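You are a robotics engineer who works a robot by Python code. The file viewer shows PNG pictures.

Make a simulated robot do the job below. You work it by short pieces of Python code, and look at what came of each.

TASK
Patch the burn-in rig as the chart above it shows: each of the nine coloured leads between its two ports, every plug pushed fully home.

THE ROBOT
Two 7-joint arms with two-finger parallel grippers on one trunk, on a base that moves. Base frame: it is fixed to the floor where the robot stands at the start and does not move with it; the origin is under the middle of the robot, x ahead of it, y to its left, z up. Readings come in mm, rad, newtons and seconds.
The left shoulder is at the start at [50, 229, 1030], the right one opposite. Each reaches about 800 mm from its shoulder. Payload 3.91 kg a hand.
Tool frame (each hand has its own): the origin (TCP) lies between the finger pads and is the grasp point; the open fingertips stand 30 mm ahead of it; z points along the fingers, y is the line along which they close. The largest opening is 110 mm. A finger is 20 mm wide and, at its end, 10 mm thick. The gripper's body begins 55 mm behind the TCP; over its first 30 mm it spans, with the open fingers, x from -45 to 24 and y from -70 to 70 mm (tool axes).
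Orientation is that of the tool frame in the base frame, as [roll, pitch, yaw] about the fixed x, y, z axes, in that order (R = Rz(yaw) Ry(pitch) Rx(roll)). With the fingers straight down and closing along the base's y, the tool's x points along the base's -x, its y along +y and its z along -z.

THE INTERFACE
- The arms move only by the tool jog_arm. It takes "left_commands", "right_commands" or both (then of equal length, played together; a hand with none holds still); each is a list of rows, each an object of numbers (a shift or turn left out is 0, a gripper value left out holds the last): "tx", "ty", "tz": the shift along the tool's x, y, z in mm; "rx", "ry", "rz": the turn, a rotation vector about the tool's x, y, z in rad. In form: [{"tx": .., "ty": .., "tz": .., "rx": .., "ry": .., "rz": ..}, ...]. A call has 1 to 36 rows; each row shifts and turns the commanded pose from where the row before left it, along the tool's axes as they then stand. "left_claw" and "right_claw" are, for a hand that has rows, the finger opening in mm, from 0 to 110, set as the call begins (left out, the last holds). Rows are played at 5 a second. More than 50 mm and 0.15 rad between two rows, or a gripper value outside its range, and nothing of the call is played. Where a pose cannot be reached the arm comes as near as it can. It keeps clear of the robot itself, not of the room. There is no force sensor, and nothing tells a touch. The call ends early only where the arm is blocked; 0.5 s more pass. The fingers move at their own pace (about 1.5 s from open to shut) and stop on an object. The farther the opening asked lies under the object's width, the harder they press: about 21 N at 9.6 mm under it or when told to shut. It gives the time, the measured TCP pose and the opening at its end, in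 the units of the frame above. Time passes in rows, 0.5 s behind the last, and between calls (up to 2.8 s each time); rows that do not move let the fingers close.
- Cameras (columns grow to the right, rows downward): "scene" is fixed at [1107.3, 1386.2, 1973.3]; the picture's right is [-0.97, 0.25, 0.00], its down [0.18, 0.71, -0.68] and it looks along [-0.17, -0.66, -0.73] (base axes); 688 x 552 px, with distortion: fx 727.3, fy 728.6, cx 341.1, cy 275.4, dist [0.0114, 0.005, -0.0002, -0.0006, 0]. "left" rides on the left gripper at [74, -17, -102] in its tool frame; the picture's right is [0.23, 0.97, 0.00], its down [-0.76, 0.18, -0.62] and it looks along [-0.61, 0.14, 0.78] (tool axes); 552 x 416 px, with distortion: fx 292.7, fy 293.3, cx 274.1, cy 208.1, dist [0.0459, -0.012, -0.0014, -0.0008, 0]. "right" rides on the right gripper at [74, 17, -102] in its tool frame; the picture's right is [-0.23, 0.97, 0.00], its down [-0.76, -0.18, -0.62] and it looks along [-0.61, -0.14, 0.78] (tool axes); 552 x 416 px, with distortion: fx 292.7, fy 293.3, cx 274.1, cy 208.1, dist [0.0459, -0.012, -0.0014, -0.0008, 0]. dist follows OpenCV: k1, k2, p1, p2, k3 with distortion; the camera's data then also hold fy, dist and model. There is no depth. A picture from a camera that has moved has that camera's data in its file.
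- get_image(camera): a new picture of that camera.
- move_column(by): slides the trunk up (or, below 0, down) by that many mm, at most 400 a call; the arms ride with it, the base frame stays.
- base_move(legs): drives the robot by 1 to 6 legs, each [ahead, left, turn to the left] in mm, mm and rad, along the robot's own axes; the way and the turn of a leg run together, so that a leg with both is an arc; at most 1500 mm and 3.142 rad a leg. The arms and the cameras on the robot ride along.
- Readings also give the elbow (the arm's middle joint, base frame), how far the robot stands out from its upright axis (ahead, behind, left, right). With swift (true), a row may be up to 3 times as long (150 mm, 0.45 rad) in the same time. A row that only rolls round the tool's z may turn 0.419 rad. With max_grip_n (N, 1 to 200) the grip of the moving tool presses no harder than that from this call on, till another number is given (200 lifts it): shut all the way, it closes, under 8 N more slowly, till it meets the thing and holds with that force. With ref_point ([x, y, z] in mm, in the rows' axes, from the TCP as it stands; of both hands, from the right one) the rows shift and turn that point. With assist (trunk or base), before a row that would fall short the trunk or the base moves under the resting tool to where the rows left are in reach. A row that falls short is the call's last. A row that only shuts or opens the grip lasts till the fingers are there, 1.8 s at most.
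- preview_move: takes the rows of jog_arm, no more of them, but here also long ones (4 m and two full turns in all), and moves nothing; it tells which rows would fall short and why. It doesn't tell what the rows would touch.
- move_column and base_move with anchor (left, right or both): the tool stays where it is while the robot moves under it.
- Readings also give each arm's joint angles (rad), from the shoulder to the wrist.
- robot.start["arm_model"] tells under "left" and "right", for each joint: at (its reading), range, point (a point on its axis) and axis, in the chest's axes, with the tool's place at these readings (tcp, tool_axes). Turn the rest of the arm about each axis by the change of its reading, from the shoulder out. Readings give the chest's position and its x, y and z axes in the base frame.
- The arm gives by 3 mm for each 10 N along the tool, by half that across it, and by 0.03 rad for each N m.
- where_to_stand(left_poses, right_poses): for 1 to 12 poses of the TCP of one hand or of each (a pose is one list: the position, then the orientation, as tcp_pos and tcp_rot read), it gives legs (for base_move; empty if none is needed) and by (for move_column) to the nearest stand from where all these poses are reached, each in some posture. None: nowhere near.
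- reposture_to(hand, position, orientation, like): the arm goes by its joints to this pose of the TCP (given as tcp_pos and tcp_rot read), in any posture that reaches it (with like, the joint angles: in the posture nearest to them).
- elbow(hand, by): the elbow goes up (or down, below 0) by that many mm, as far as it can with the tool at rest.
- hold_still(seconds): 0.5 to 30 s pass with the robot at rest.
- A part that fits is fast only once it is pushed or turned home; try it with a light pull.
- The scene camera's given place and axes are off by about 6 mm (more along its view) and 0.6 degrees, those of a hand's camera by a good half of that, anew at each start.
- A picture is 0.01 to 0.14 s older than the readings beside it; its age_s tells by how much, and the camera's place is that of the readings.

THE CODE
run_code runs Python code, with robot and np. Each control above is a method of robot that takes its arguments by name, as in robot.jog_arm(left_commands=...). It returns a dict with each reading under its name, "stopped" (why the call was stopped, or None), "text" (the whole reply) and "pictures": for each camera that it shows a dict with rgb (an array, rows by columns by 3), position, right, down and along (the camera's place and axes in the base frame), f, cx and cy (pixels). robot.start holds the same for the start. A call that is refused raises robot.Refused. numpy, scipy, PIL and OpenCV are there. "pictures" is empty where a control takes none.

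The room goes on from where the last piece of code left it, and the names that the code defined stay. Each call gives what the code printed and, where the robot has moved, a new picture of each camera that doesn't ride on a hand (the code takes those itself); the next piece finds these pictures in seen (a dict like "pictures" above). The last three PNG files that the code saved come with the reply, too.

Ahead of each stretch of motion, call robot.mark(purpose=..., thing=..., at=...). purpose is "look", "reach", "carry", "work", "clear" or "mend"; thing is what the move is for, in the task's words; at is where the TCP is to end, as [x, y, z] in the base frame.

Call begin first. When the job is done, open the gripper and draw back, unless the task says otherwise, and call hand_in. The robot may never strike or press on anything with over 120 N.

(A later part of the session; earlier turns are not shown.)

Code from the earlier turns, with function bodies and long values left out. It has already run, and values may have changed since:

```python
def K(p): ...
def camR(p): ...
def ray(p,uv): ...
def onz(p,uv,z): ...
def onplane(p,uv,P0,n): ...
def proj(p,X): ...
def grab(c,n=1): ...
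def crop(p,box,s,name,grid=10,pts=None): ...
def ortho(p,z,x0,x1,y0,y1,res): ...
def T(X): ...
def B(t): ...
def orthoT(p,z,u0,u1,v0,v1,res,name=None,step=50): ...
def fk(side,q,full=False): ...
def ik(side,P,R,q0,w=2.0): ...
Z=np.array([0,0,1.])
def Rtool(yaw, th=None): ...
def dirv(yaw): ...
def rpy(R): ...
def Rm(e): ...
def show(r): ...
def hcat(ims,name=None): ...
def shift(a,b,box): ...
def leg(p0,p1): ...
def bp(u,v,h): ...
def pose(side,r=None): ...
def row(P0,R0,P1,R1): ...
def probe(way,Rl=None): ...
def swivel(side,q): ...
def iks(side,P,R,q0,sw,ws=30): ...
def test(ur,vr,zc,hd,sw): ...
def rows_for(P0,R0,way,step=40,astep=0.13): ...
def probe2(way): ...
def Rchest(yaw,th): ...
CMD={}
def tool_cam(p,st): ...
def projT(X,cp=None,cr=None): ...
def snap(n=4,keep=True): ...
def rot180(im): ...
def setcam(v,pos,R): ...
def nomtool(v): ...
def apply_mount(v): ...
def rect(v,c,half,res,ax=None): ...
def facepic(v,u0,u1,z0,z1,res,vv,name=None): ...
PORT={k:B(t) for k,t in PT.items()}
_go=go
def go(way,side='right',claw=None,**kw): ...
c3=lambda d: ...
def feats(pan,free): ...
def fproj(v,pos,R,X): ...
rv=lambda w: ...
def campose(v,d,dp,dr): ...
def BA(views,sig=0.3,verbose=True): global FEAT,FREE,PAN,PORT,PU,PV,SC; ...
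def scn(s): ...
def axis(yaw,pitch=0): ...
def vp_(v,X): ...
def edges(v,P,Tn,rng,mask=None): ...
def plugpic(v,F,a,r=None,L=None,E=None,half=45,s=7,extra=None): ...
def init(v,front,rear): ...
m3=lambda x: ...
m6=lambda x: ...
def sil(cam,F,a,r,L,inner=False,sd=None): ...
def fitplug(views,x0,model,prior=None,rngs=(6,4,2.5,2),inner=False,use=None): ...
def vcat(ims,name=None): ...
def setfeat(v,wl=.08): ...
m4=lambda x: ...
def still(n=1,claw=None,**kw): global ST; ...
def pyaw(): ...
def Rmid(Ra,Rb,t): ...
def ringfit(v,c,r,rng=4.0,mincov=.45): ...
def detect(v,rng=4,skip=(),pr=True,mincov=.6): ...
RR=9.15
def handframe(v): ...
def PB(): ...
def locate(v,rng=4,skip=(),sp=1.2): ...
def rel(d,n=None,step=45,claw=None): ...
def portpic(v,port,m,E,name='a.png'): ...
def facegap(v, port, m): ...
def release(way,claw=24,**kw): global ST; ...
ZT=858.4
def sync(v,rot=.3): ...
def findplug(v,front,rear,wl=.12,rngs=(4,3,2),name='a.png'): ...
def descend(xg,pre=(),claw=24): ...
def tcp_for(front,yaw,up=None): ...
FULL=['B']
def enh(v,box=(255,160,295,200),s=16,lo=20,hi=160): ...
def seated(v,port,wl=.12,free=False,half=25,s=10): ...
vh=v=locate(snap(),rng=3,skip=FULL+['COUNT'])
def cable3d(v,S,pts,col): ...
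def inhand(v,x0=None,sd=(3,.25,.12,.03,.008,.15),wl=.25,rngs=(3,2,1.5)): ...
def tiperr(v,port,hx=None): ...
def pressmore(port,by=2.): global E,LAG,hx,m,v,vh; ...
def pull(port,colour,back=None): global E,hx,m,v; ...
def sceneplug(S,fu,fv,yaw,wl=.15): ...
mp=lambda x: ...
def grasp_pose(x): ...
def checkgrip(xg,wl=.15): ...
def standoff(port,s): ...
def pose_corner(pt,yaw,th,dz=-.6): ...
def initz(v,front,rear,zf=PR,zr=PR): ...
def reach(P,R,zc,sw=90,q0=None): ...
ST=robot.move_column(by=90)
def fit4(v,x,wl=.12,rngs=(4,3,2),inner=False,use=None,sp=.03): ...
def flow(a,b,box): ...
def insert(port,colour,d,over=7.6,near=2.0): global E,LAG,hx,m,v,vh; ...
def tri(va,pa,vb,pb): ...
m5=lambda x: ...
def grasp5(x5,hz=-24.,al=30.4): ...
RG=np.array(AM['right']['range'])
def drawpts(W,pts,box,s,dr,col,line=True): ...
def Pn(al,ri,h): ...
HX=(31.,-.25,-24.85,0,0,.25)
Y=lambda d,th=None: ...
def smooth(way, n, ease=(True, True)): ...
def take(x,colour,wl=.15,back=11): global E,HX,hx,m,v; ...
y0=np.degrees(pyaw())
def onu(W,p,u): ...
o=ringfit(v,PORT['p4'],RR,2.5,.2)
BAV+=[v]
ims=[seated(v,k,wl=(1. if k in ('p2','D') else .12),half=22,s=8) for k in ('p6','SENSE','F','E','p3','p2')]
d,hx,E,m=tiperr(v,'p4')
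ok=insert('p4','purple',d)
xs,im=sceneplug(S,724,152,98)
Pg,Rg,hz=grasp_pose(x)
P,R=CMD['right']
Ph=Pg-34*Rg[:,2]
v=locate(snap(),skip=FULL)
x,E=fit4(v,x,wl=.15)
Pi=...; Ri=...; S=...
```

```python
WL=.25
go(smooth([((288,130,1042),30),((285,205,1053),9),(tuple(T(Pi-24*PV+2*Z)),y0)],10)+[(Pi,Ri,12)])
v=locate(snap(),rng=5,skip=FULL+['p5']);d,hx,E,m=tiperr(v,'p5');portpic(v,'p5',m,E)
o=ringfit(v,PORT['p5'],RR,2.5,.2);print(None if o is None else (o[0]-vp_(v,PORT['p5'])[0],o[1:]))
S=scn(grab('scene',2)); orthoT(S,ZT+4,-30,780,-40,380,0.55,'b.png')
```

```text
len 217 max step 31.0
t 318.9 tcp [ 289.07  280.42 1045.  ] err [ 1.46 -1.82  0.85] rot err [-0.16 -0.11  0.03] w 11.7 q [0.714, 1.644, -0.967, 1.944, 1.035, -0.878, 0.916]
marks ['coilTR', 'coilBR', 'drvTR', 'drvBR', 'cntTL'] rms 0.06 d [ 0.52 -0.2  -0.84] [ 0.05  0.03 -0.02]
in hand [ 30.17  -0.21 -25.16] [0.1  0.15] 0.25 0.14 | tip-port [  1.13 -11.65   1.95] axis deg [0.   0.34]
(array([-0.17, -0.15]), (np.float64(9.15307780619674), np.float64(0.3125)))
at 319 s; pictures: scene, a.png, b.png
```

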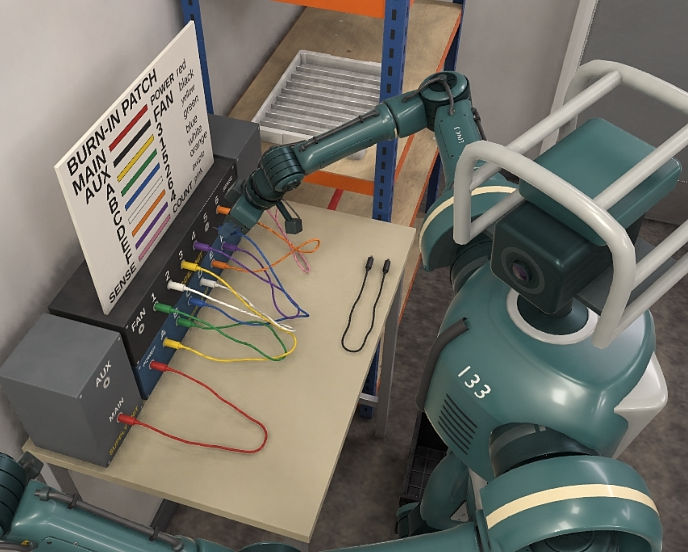

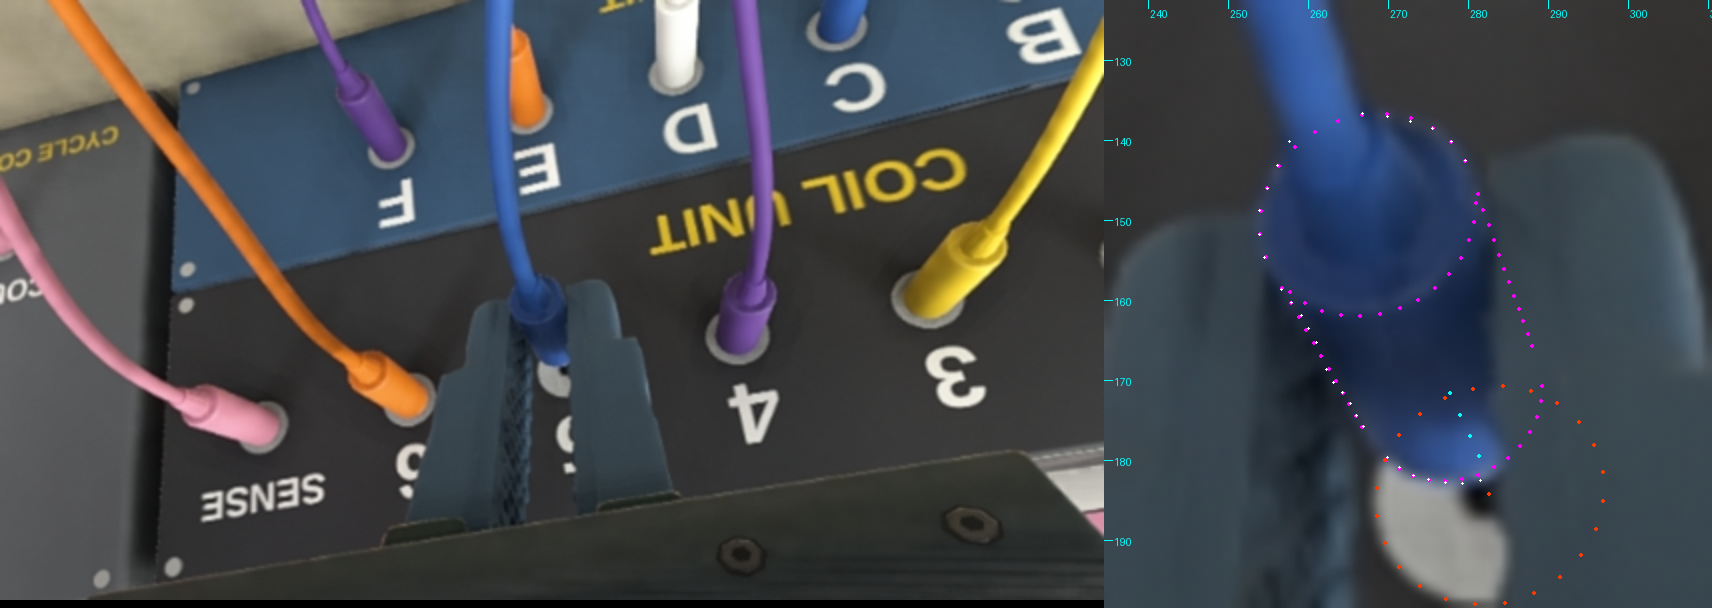

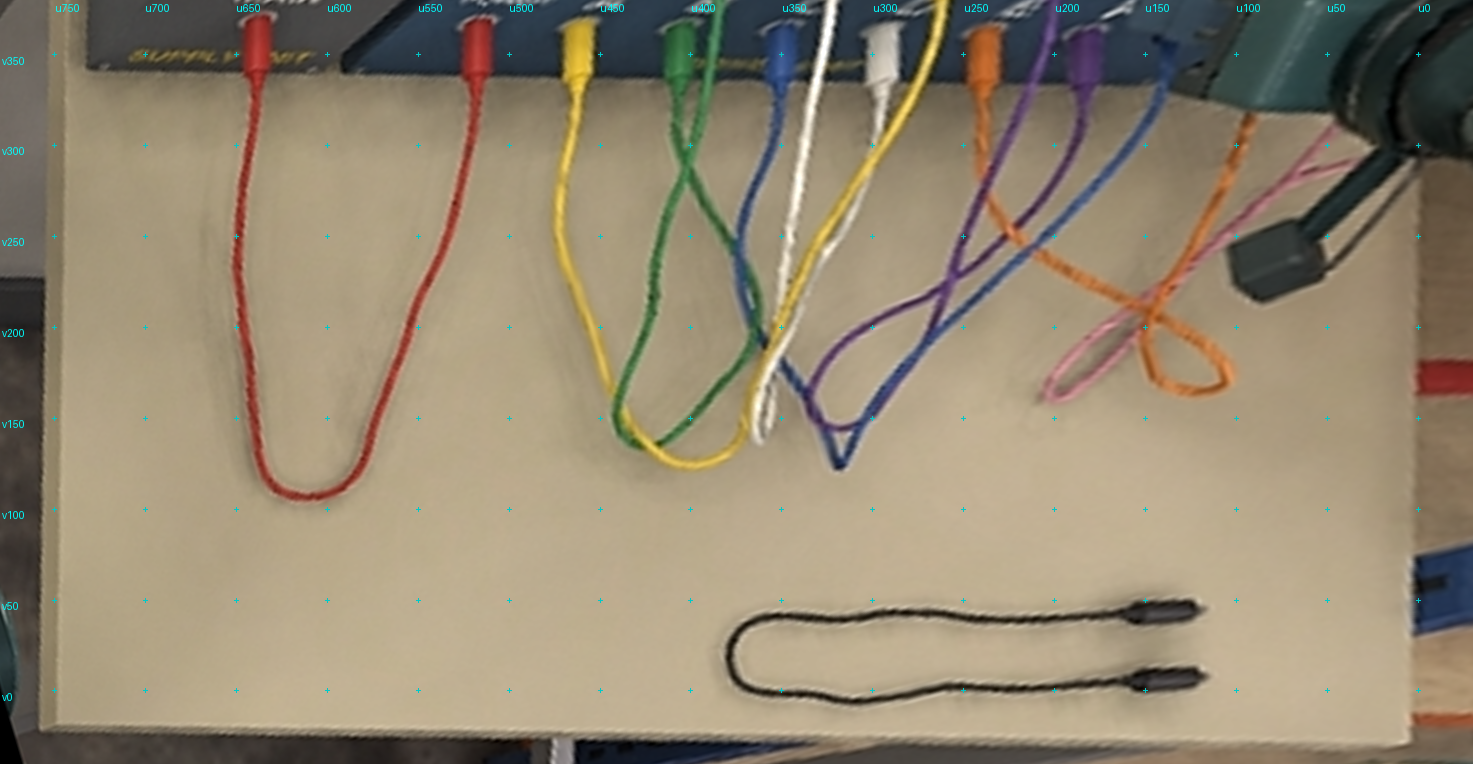

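```python
v5=v
ok=insert('p5','blue',d);print(ok)
if ok: print(pull('p5','blue'),FULL)
S=scn(grab('scene',4)); orthoT(S,ZT+4,-30,780,-40,380,0.55,'b.png')
ims=[seated(v,k,wl=(1. if k in ('p2','D') else .12),half=30,s=6) for k in ('p6','SENSE','F','p3')]
hcat(ims,'c.png')
```

```text
t 319.6 tcp [ 286.55  290.51 1043.9 ] err [ 0.31 -1.37  2.  ] rot err [-0.16 -0.11  0.03] w 11.7 q [0.716, 1.611, -0.958, 1.901, 1.044, -0.885, 0.883]
marks ['coilTR', 'coilBR', 'drvTR', 'drvBR', 'cntTL'] rms 0.09 d [ 0.33  0.64 -0.75] [ 0.03  0.01 -0.  ]
in hand [ 30.11  -0.21 -25.16] [0.19 0.16] 0.25 0.14 | tip-port [-0.14 -1.87 -0.74] axis deg [0.12 0.44]
t 320.4 tcp [ 285.22  296.59 1042.5 ] err [-0.94 -3.15  0.16] rot err [-0.11  0.06 -0.06] w 11.7 q [0.723, 1.583, -0.946, 1.869, 1.054, -0.902, 0.857]
marks ['coilTR', 'coilBR', 'drvTR', 'drvBR', 'cntTL'] rms 0.06 d [ 1.22 -0.11 -0.04] [ 0.02  0.04 -0.02]
in hand [ 30.07  -0.19 -25.16] [0.23 0.18] 0.26 0.17 | tip-port [-0.09  4.95 -0.53] axis deg [0.05 0.25]
t 321.5 tcp [ 286.42  306.63 1044.6 ] err [ 0.49 -8.21  2.26] rot err [0.36 0.71 0.09] w 11.7 q [0.738, 1.541, -0.93, 1.817, 1.075, -0.937, 0.806]
marks ['coilTR', 'coilBR', 'drvTR', 'drvBR', 'cntTL'] rms 0.08 d [0.16 1.21 0.42] [ 0.02 -0.06  0.01]
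in hand [ 30.12  -0.17 -25.16] [0.37 0.21] 0.27 0.2 | tip-port [ 0.09 14.28 -0.67] axis deg [ 0.08 -0.34]
gap 0.51 side 0.23 range bias -1.43
lag 6.8
True
in hand [ 30.12  -0.17 -25.16] [0.37 0.21] 0.27 0.2 | tip-port [ 0.09 14.28 -0.67] axis deg [ 0.07 -0.34]
t 322.0 tcp [ 286.35  306.32 1044.1 ] err [0.29 0.1  1.76] rot err [-0.08  0.11 -0.06] w 11.7 q [0.73, 1.56, -0.934, 1.84, 1.059, -0.915, 0.833]
marks ['coilTR', 'coilBR', 'drvTR', 'drvBR', 'cntBL', 'cntTL'] rms 0.08 d [0.4  0.09 0.28] [ 0.02 -0.02 -0.03]
in hand [ 30.06  -0.18 -25.16] [0.6  0.24] 0.27 0.19 | tip-port [ 0.01 14.17 -0.41] axis deg [0.17 0.58]
plug moved -0.12 cmd-actual [-1.33 -0.76 -1.09]
True ['B', 'COUNT', 'F', 'SENSE', 'D', 'A', 'C', 'p3', 'p2', 'MAIN', 'POWER', 'p1', 'E', 'p6', 'p4', 'p5']
p6 gap [0.6  0.11 0.03] 0.34
SENSE gap [0.08 0.05 0.  ] 0.6
F gap [ 0.63  0.16 -0.01] 0.12
p3 gap [ 3.36 -1.73  1.22] 0.26
at 322 s; pictures: scene, a.png, b.png, c.png
```

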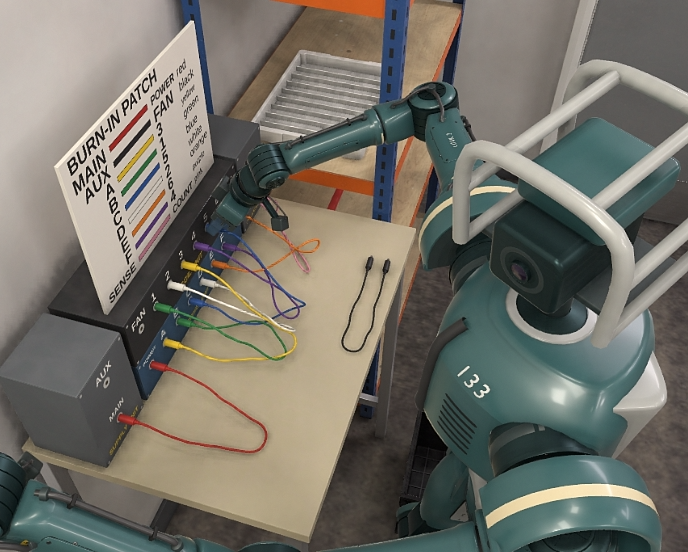

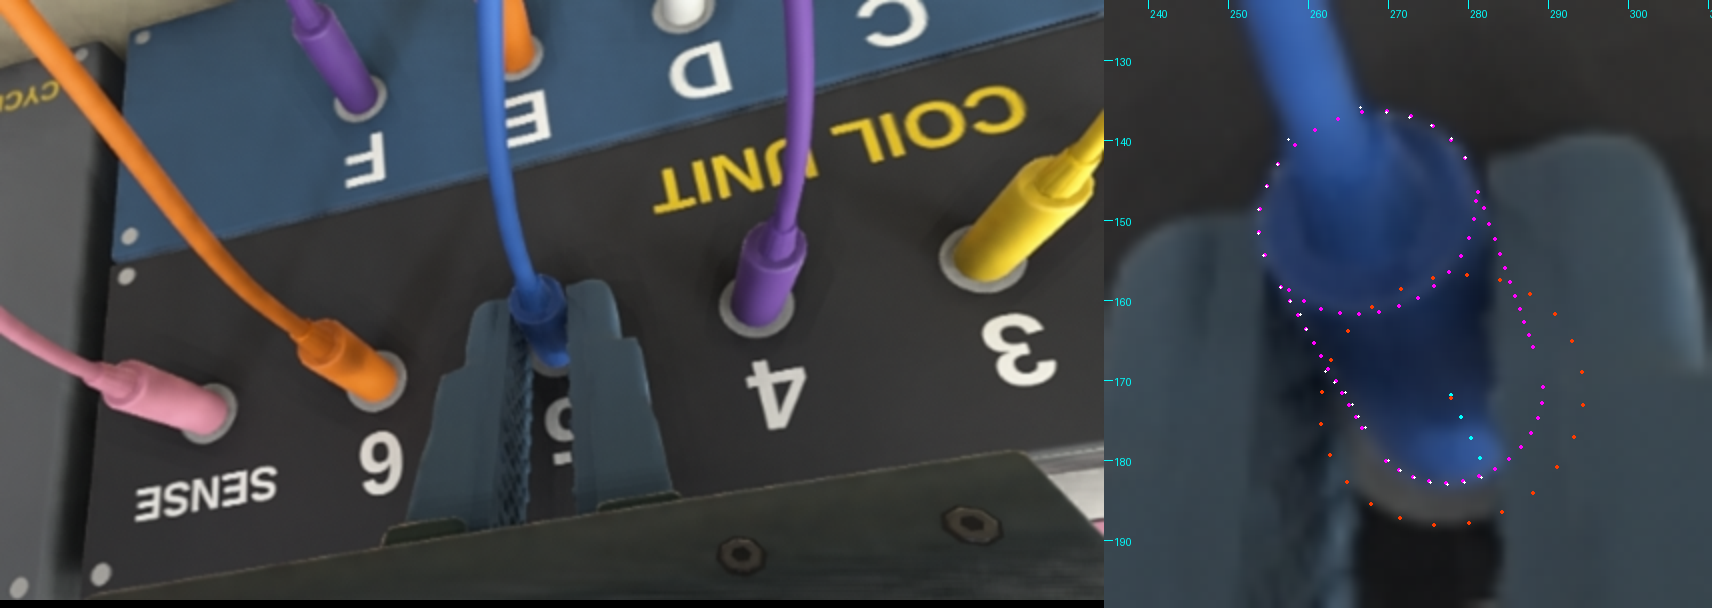

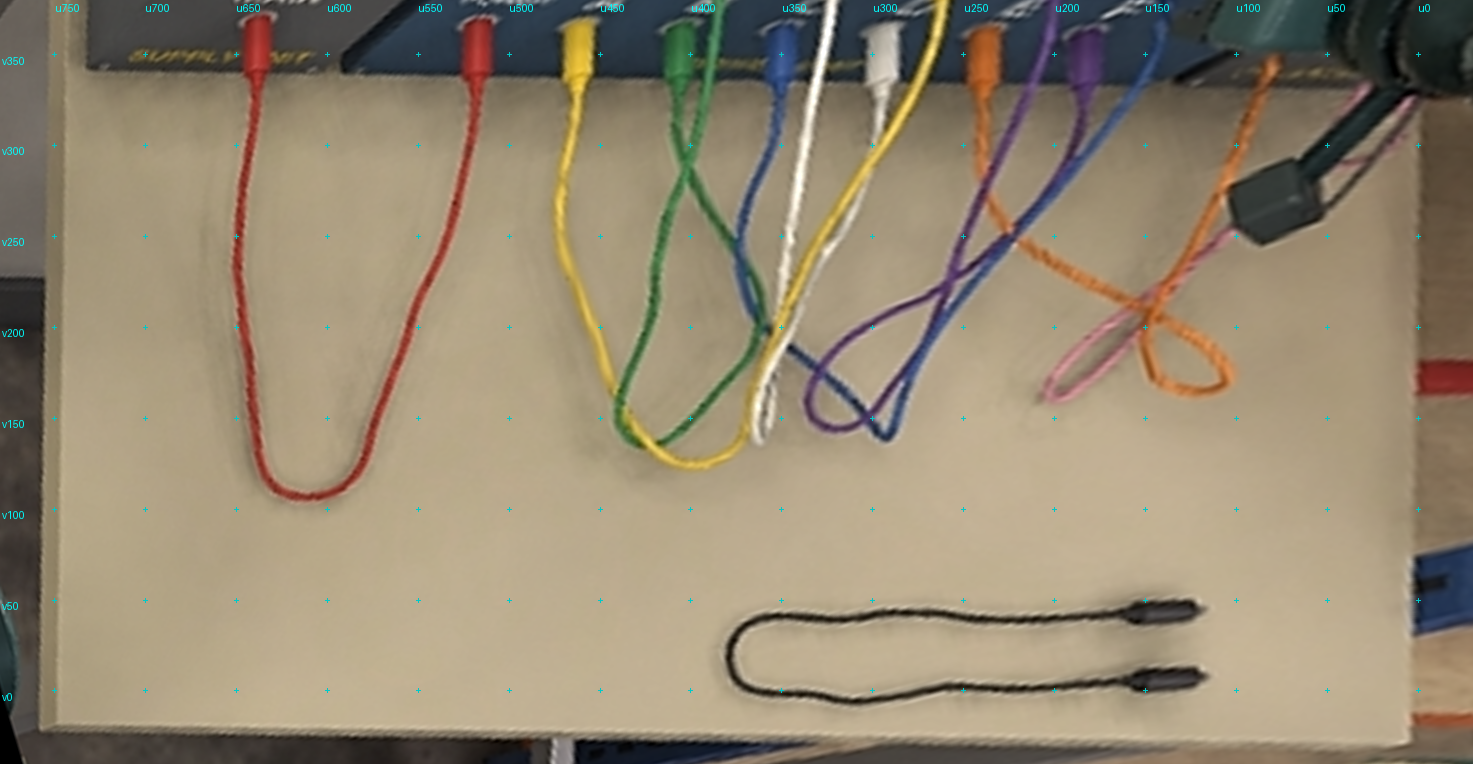

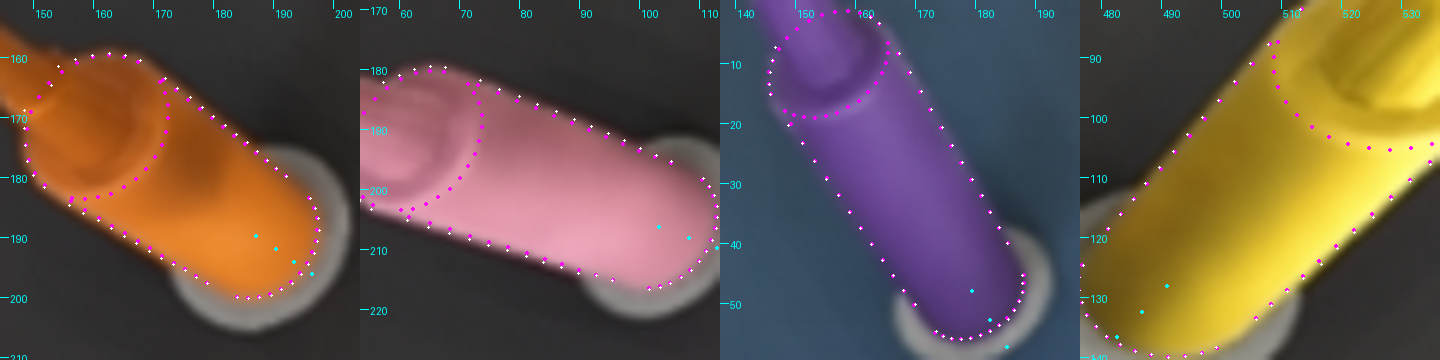

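```python
WL=1.;zc=ST['chest position'][2]
xb1,i1=sceneplug(S,123,44,-88,wl=1.);xb2,i2=sceneplug(S,121,7,-88,wl=1.);hcat([i1,i2],'a.png')
q=np.array(ST['right_joint angles'])
for xb in (xb1,xb2):
    Pg,Rg,hz=grasp_pose(np.r_[xb,0.])
    for sw in (50,70,90,110,130):
        best=None
        for q0 in ([1.3,1.8,-2.1,2.,.5,-1.3,2.5],[0,1.3,-.5,2,.5,-1.5,2.3],[2,1.8,-2.4,2,.5,-1.5,2.3]):
            r=reach(Pg,Rg,zc,sw=sw,q0=q0)
            mg=np.minimum(r[1]-RG[:,0],RG[:,1]-r[1]).min()
            if best is None or (r[0],-mg)<(best[0][0],-best[1]): best=(r,mg)
        print(sw,best)
Pg,Rg,hz=grasp_pose(np.r_[xb1,0.]);P,R=CMD['right'];Ph=Pg-34*Rg[:,2]
Wb=[(P-36*R[:,2]+2*PV,R,18),(B([245,205,1085]),Y(-25)),(B([190,100,1040]),Y(-65)),(Ph+40*Z,Rg),(Ph,Rg,22)]
print(_go(Wb+[(Pg,Rg,20)],preview=True,step=45))
```

```text
scene plug [129.76  43.57] -87.3 0.13
scene plug [128.     6.78] -86.9 0.13
50 ((np.float64(10.3), array([ 1.77,  1.87, -2.54,  2.1 ,  0.61, -1.4 ,  2.46]), 337, array([ 109., -150., 1233.])), np.float64(0.03000000000000025))
70 ((np.float64(6.9), array([ 1.75,  1.84, -2.54,  2.1 ,  0.62, -1.39,  2.5 ]), 339, array([ 110., -141., 1237.])), np.float64(0.030000000000008686))
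90 ((np.float64(3.9), array([ 1.73,  1.82, -2.54,  2.09,  0.62, -1.38,  2.53]), 340, array([ 110., -134., 1240.])), np.float64(0.030000000000011795))
110 ((np.float64(1.1), array([ 1.71,  1.8 , -2.54,  2.09,  0.62, -1.37,  2.55]), 342, array([ 111., -128., 1242.])), np.float64(0.03000000000000025))
130 ((np.float64(0.0), array([ 0.84,  1.69, -1.79,  2.09,  0.68, -1.26,  2.7 ]), 342, array([ 120.,  -88., 1274.])), np.float64(0.3019270049222005))
50 ((np.float64(17.2), array([ 1.82,  2.1 , -2.54,  2.19,  0.49, -1.45,  2.32]), 314, array([ 113., -217., 1214.])), np.float64(0.03000000000000025))
70 ((np.float64(9.4), array([ 1.73,  1.99, -2.54,  2.18,  0.51, -1.41,  2.45]), 317, array([ 108., -188., 1231.])), np.float64(0.03000000000000025))
90 ((np.float64(5.1), array([ 1.69,  1.95, -2.54,  2.18,  0.52, -1.39,  2.5 ]), 319, array([ 108., -174., 1238.])), np.float64(0.03000000000000025))
110 ((np.float64(1.6), array([ 1.66,  1.91, -2.54,  2.17,  0.52, -1.38,  2.54]), 320, array([ 107., -164., 1242.])), np.float64(0.030000000000001137))
130 ((np.float64(0.0), array([ 1.26,  1.79, -2.25,  2.17,  0.56, -1.29,  2.7 ]), 321, array([ 111., -124., 1270.])), np.float64(0.30439936483837027))
every row is in reach
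at 322 s; pictures: scene, a.png
```

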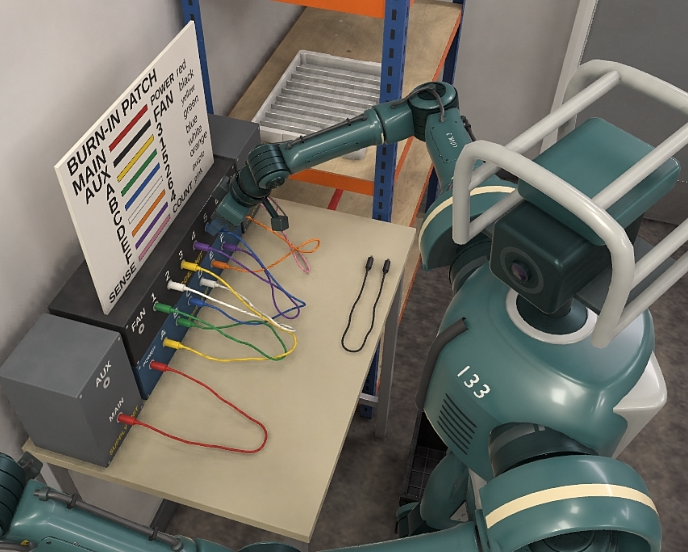

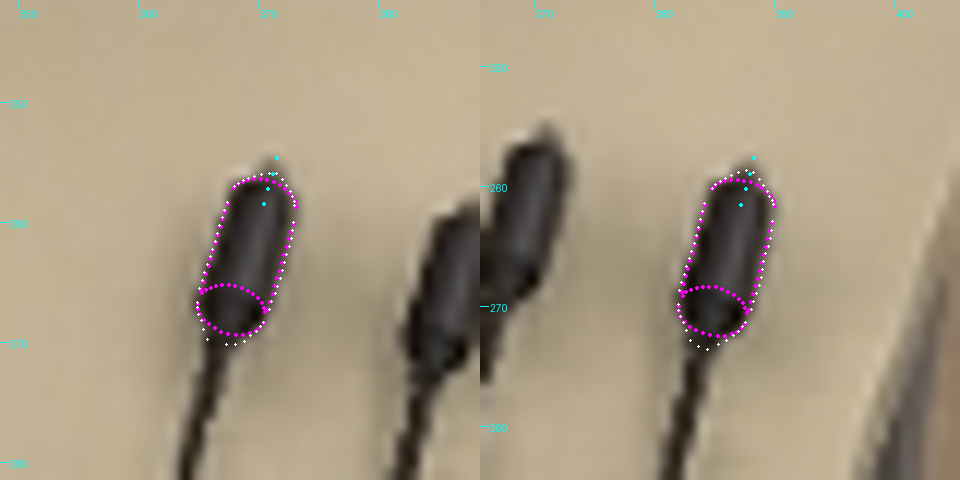

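```python
PIN=10.
robot.mark(purpose="reach",thing="black plug",at=list(Pg))
release(Wb,step=45)
v=locate(snap(),skip=FULL);sync(v)
x,E=fit4(v,xb1,wl=1.)
hcat([crop(v,(0,0,552,416),2,None,grid=0),plugpic(v,*mp(x),E=E[0],half=43,s=7)],'a.png')
```

```text
t 326.1 tcp [179.06  39.71 918.8 ] err [-0.74 -1.5   2.09] w 23.8 q [0.588, 1.726, -1.485, 2.19, 0.73, -1.333, 2.716]
no marks
sync [-0.88  0.   -0.11] [ 0.11 -0.33  0.2 ]
plug [126.51  44.47] [-86.9    0.73] 0.08
at 326 s; pictures: scene, a.png
```

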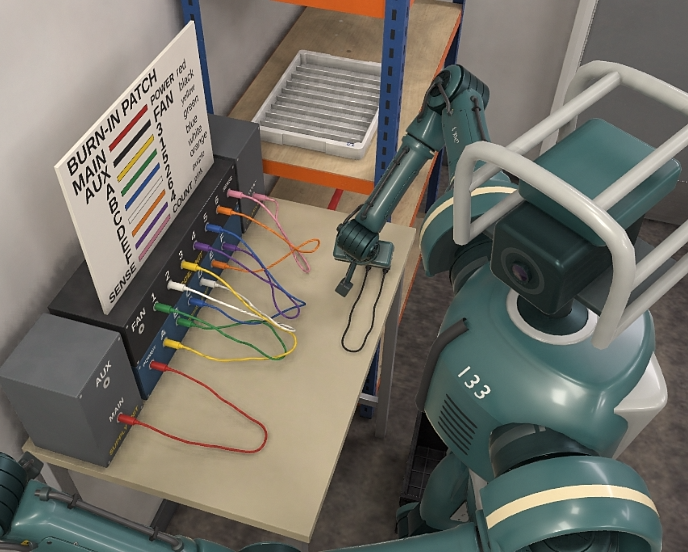

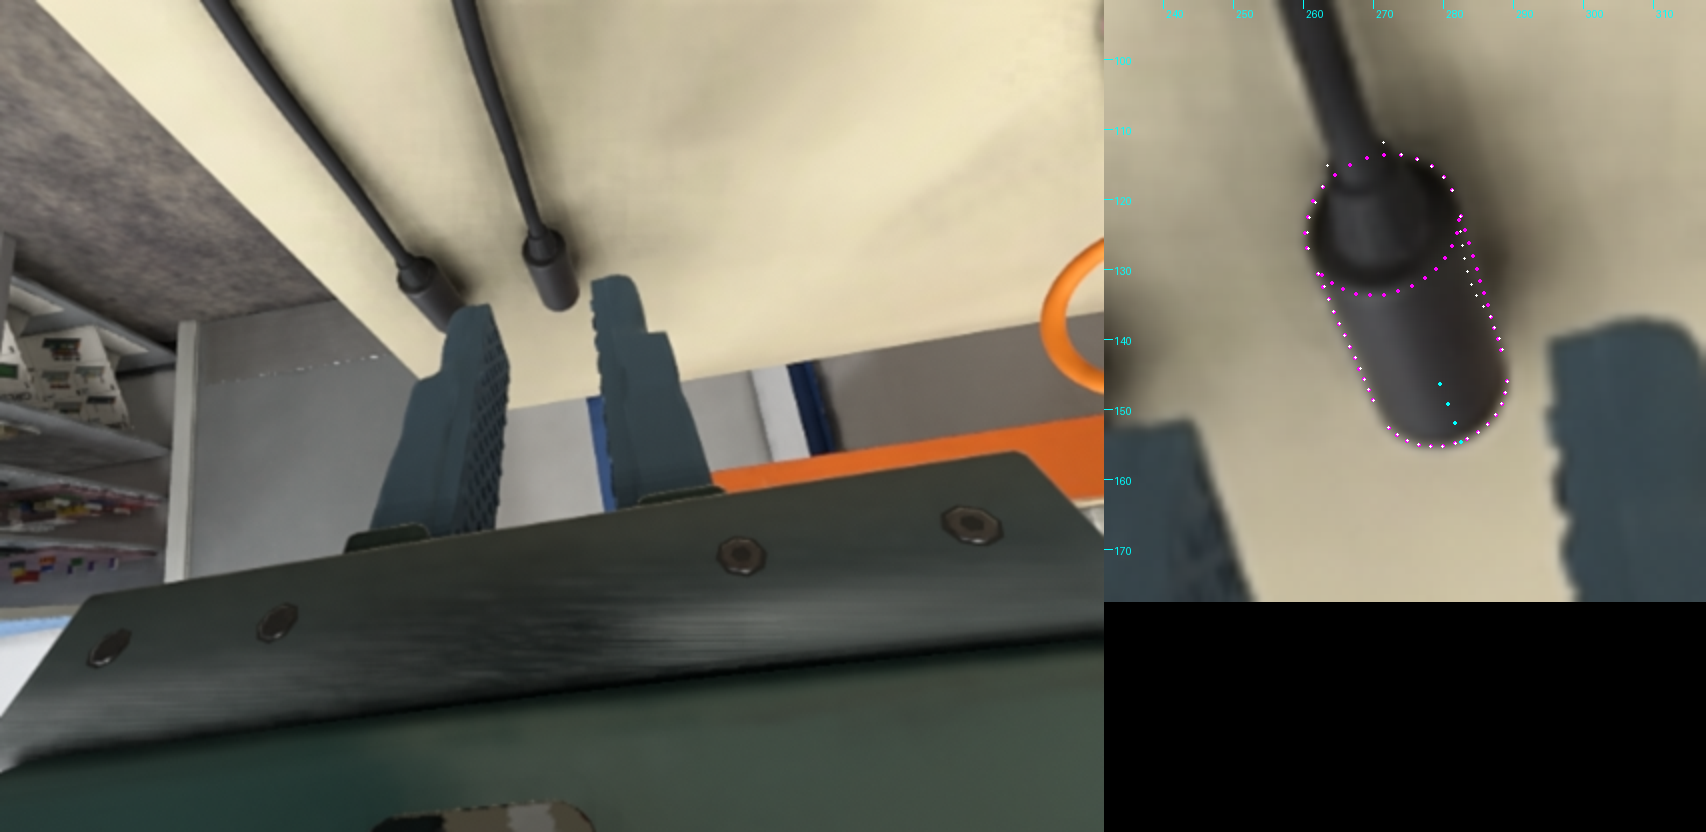

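```python
x[3]=0.
if take(x,'black',wl=1.):
    W=smooth([((160,48,930),-82),((172,98,1080),-40),((220,108,1235),12),((330,78,1362),56),((470,55,1398),75)],21)
    robot.mark(purpose="carry",thing="black plug to port AUX",at=list(standoff('AUX',12)))
    go(W)
    S=scn(grab('scene',1)); orthoT(S,ZT+4,-30,780,-40,380,0.55,'b.png')
```

```text
t 327.3 tcp [157.66  42.45 891.3 ] err [ 0.59 -0.37  2.44] rot err [-0.22  0.1   0.04] w 23.8 q [0.553, 1.693, -1.522, 2.084, 0.693, -1.237, 2.714]
no marks
plug [125.65  43.5 ] [-87.02   1.12] 0.18
in hand [ 31.39  -0.68 -25.73] yaw,pitch [0.2 0.9] tcp z 890.7 cmd 888.9
before closing [ 29.91  -0.48 -25.16] [-0.24 -0.07] 0.07
t 328.1 w 11.4 None
no marks
held [ 30.16  -0.18 -25.17] [-0.86  0.07] 0.18
len 699 max step 41.1
t 335.2 tcp [ 470.37   53.68 1399.4 ] err [ 0.37 -1.32  1.4 ] rot err [-0.2   0.03  0.02] w 11.4 q [0.433, 2.107, 0.358, 2.016, 2.648, -1.407, -0.325]
at 335 s; pictures: scene, c.png, b.png
```

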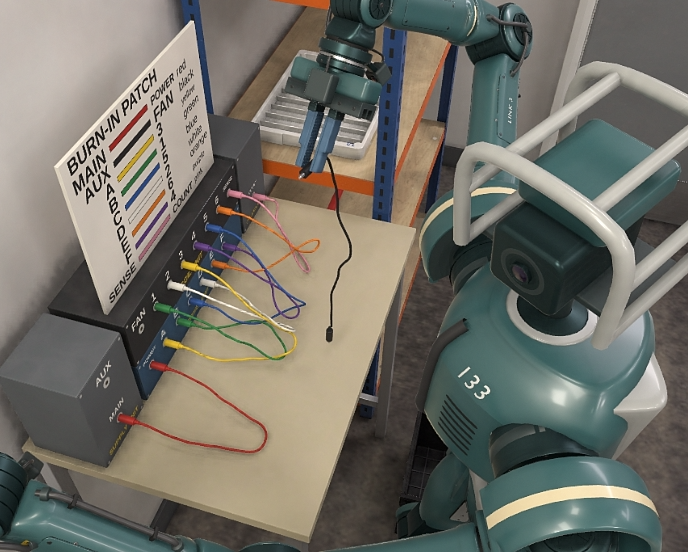

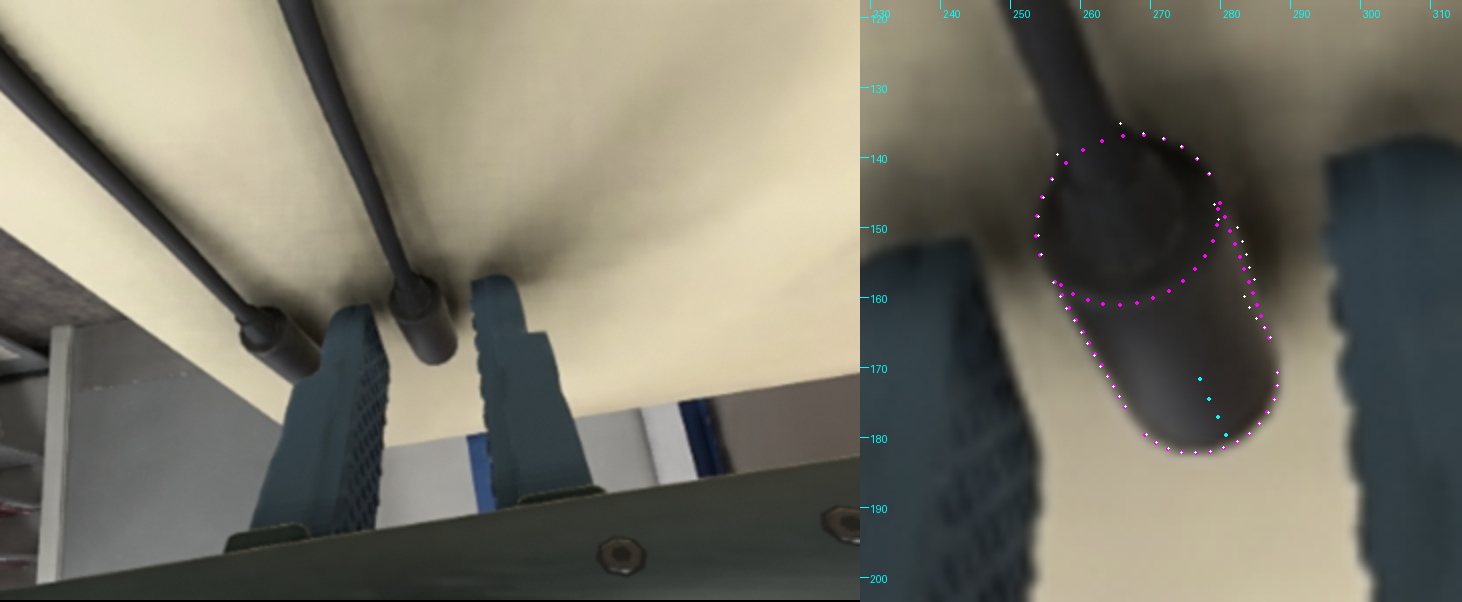

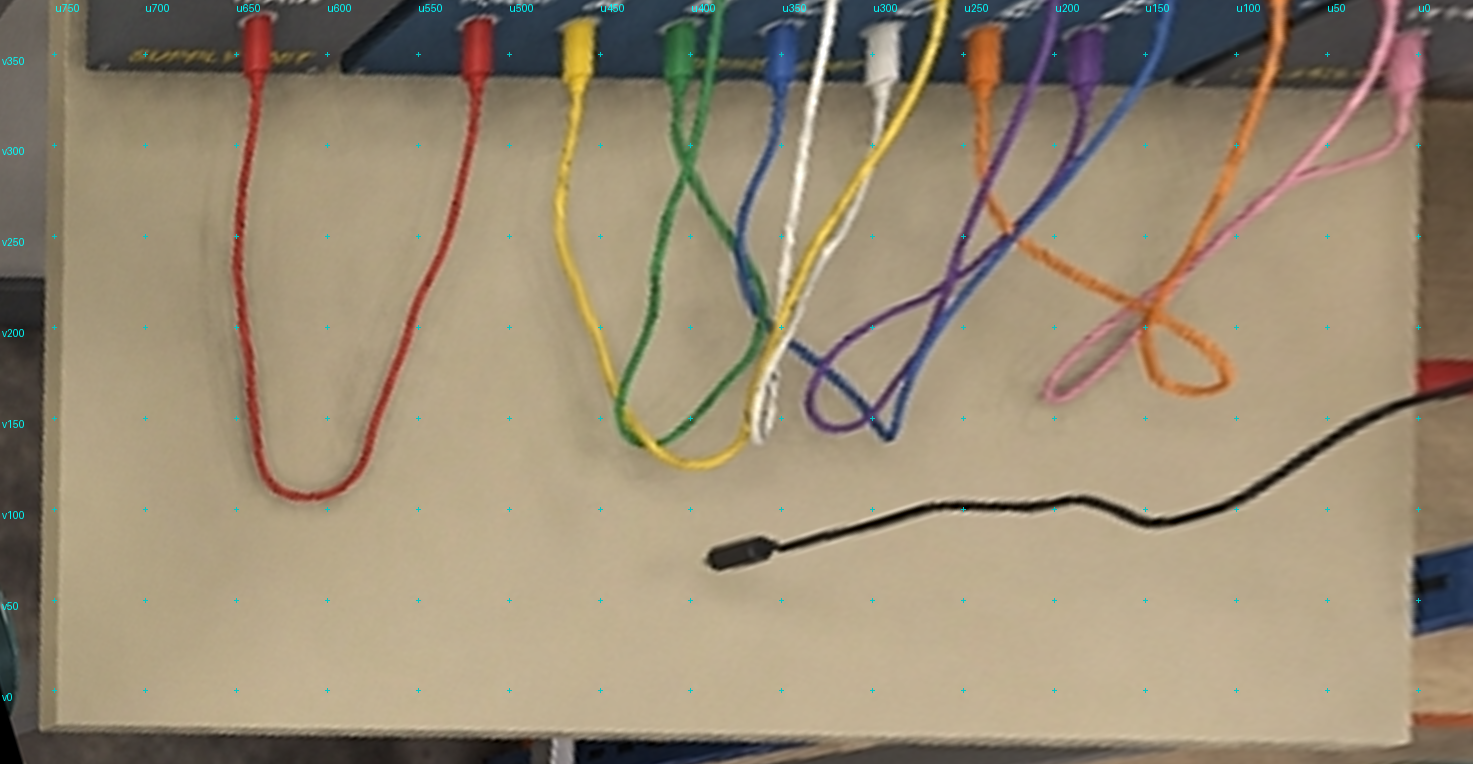

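```python
print(HX,WL,PIN,FULL)
print(T(CMD['right'][0]))
S=scn(grab('scene',2)); orthoT(S,ZT+4,-30,780,-40,380,0.55,'b.png')
from PIL import Image
im=robot.get_image(camera='scene')['pictures']['scene']['rgb']
Image.fromarray(im).resize((1376,1104),Image.LANCZOS).save('a.png')
im=robot.get_image(camera='right')['pictures']['right']['rgb']
Image.fromarray(im).resize((1104,832),Image.LANCZOS).save('c.png')
```

```text
(np.float64(30.16014048750104), -0.25, np.float64(-25.165150031711327), 0, 0, 0.25) 1.0 10.0 ['B', 'COUNT', 'F', 'SENSE', 'D', 'A', 'C', 'p3', 'p2', 'MAIN', 'POWER', 'p1', 'E', 'p6', 'p4', 'p5']
[ 470.   55. 1398.]
at 342 s; pictures: b.png, a.png, c.png
```

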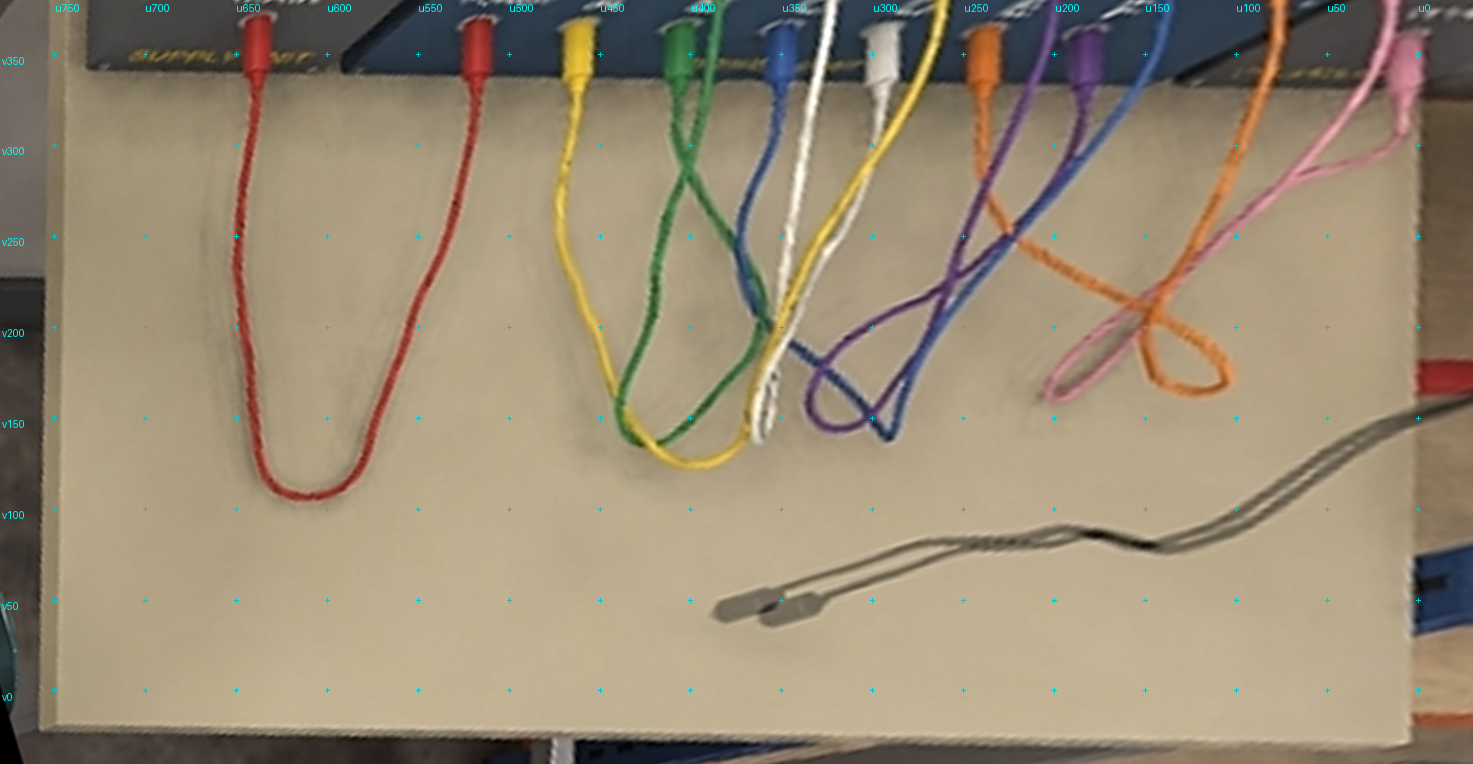

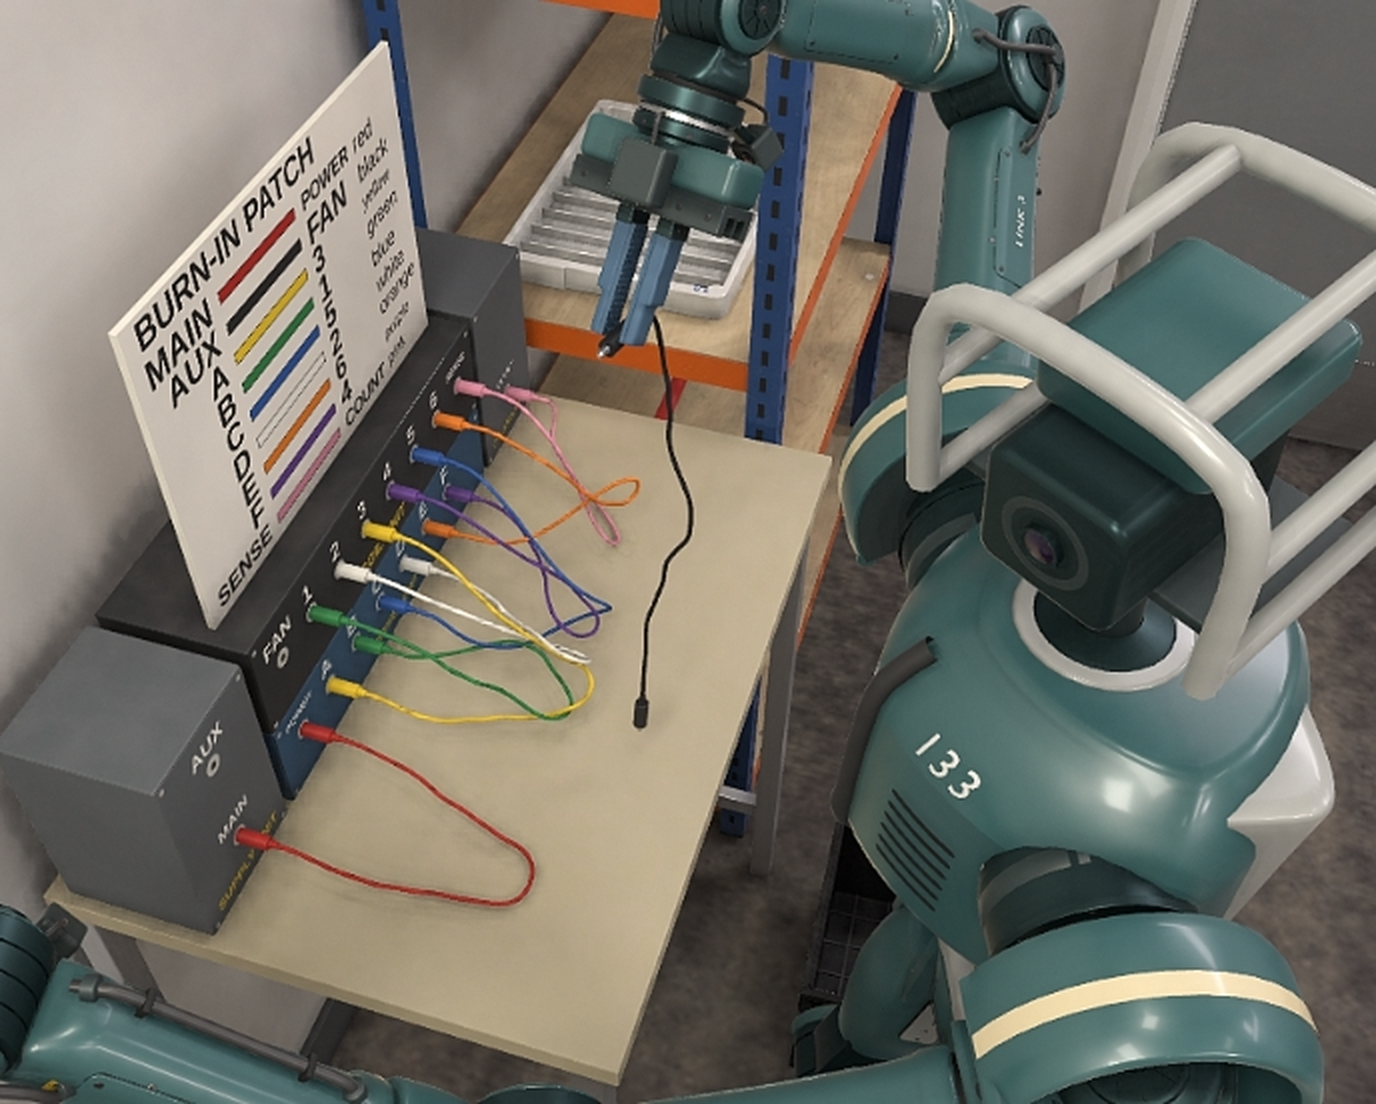

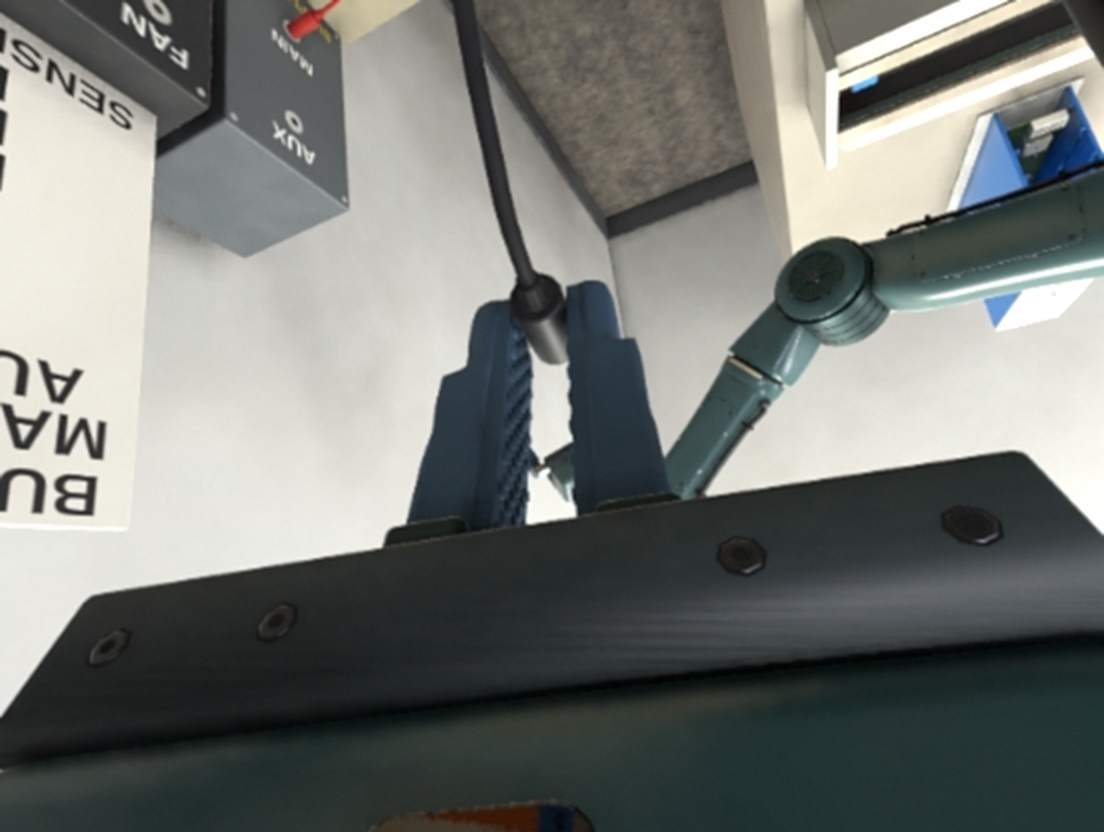

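```python
robot.mark(purpose="carry",thing="black plug to port AUX",at=list(standoff('AUX',12)))
W=smooth([((600,60,1398),78),((650,140,1397),74),((633,263,1388),70)],16)
r=go(W)
S=scn(grab('scene',2)); orthoT(S,ZT+4,330,780,-40,380,0.55,'b.png')
im=robot.get_image(camera='scene')['pictures']['scene']['rgb']
Image.fromarray(im).resize((1376,1104),Image.LANCZOS).save('a.png')
im=robot.get_image(camera='left')['pictures']['left']['rgb']
Image.fromarray(im).resize((1104,832),Image.LANCZOS).save('c.png')
```

```text
len 349 max step 29.1
t 346.3 tcp [ 633.35  260.82 1391.6 ] err [ 0.35 -2.18  3.6 ] rot err [ 0.13 -0.13  0.31] w 11.4 q [-0.698, 2.48, 1.101, 1.337, 2.361, -1.248, -0.291]
at 350 s; pictures: scene, b.png, a.png, c.png
```

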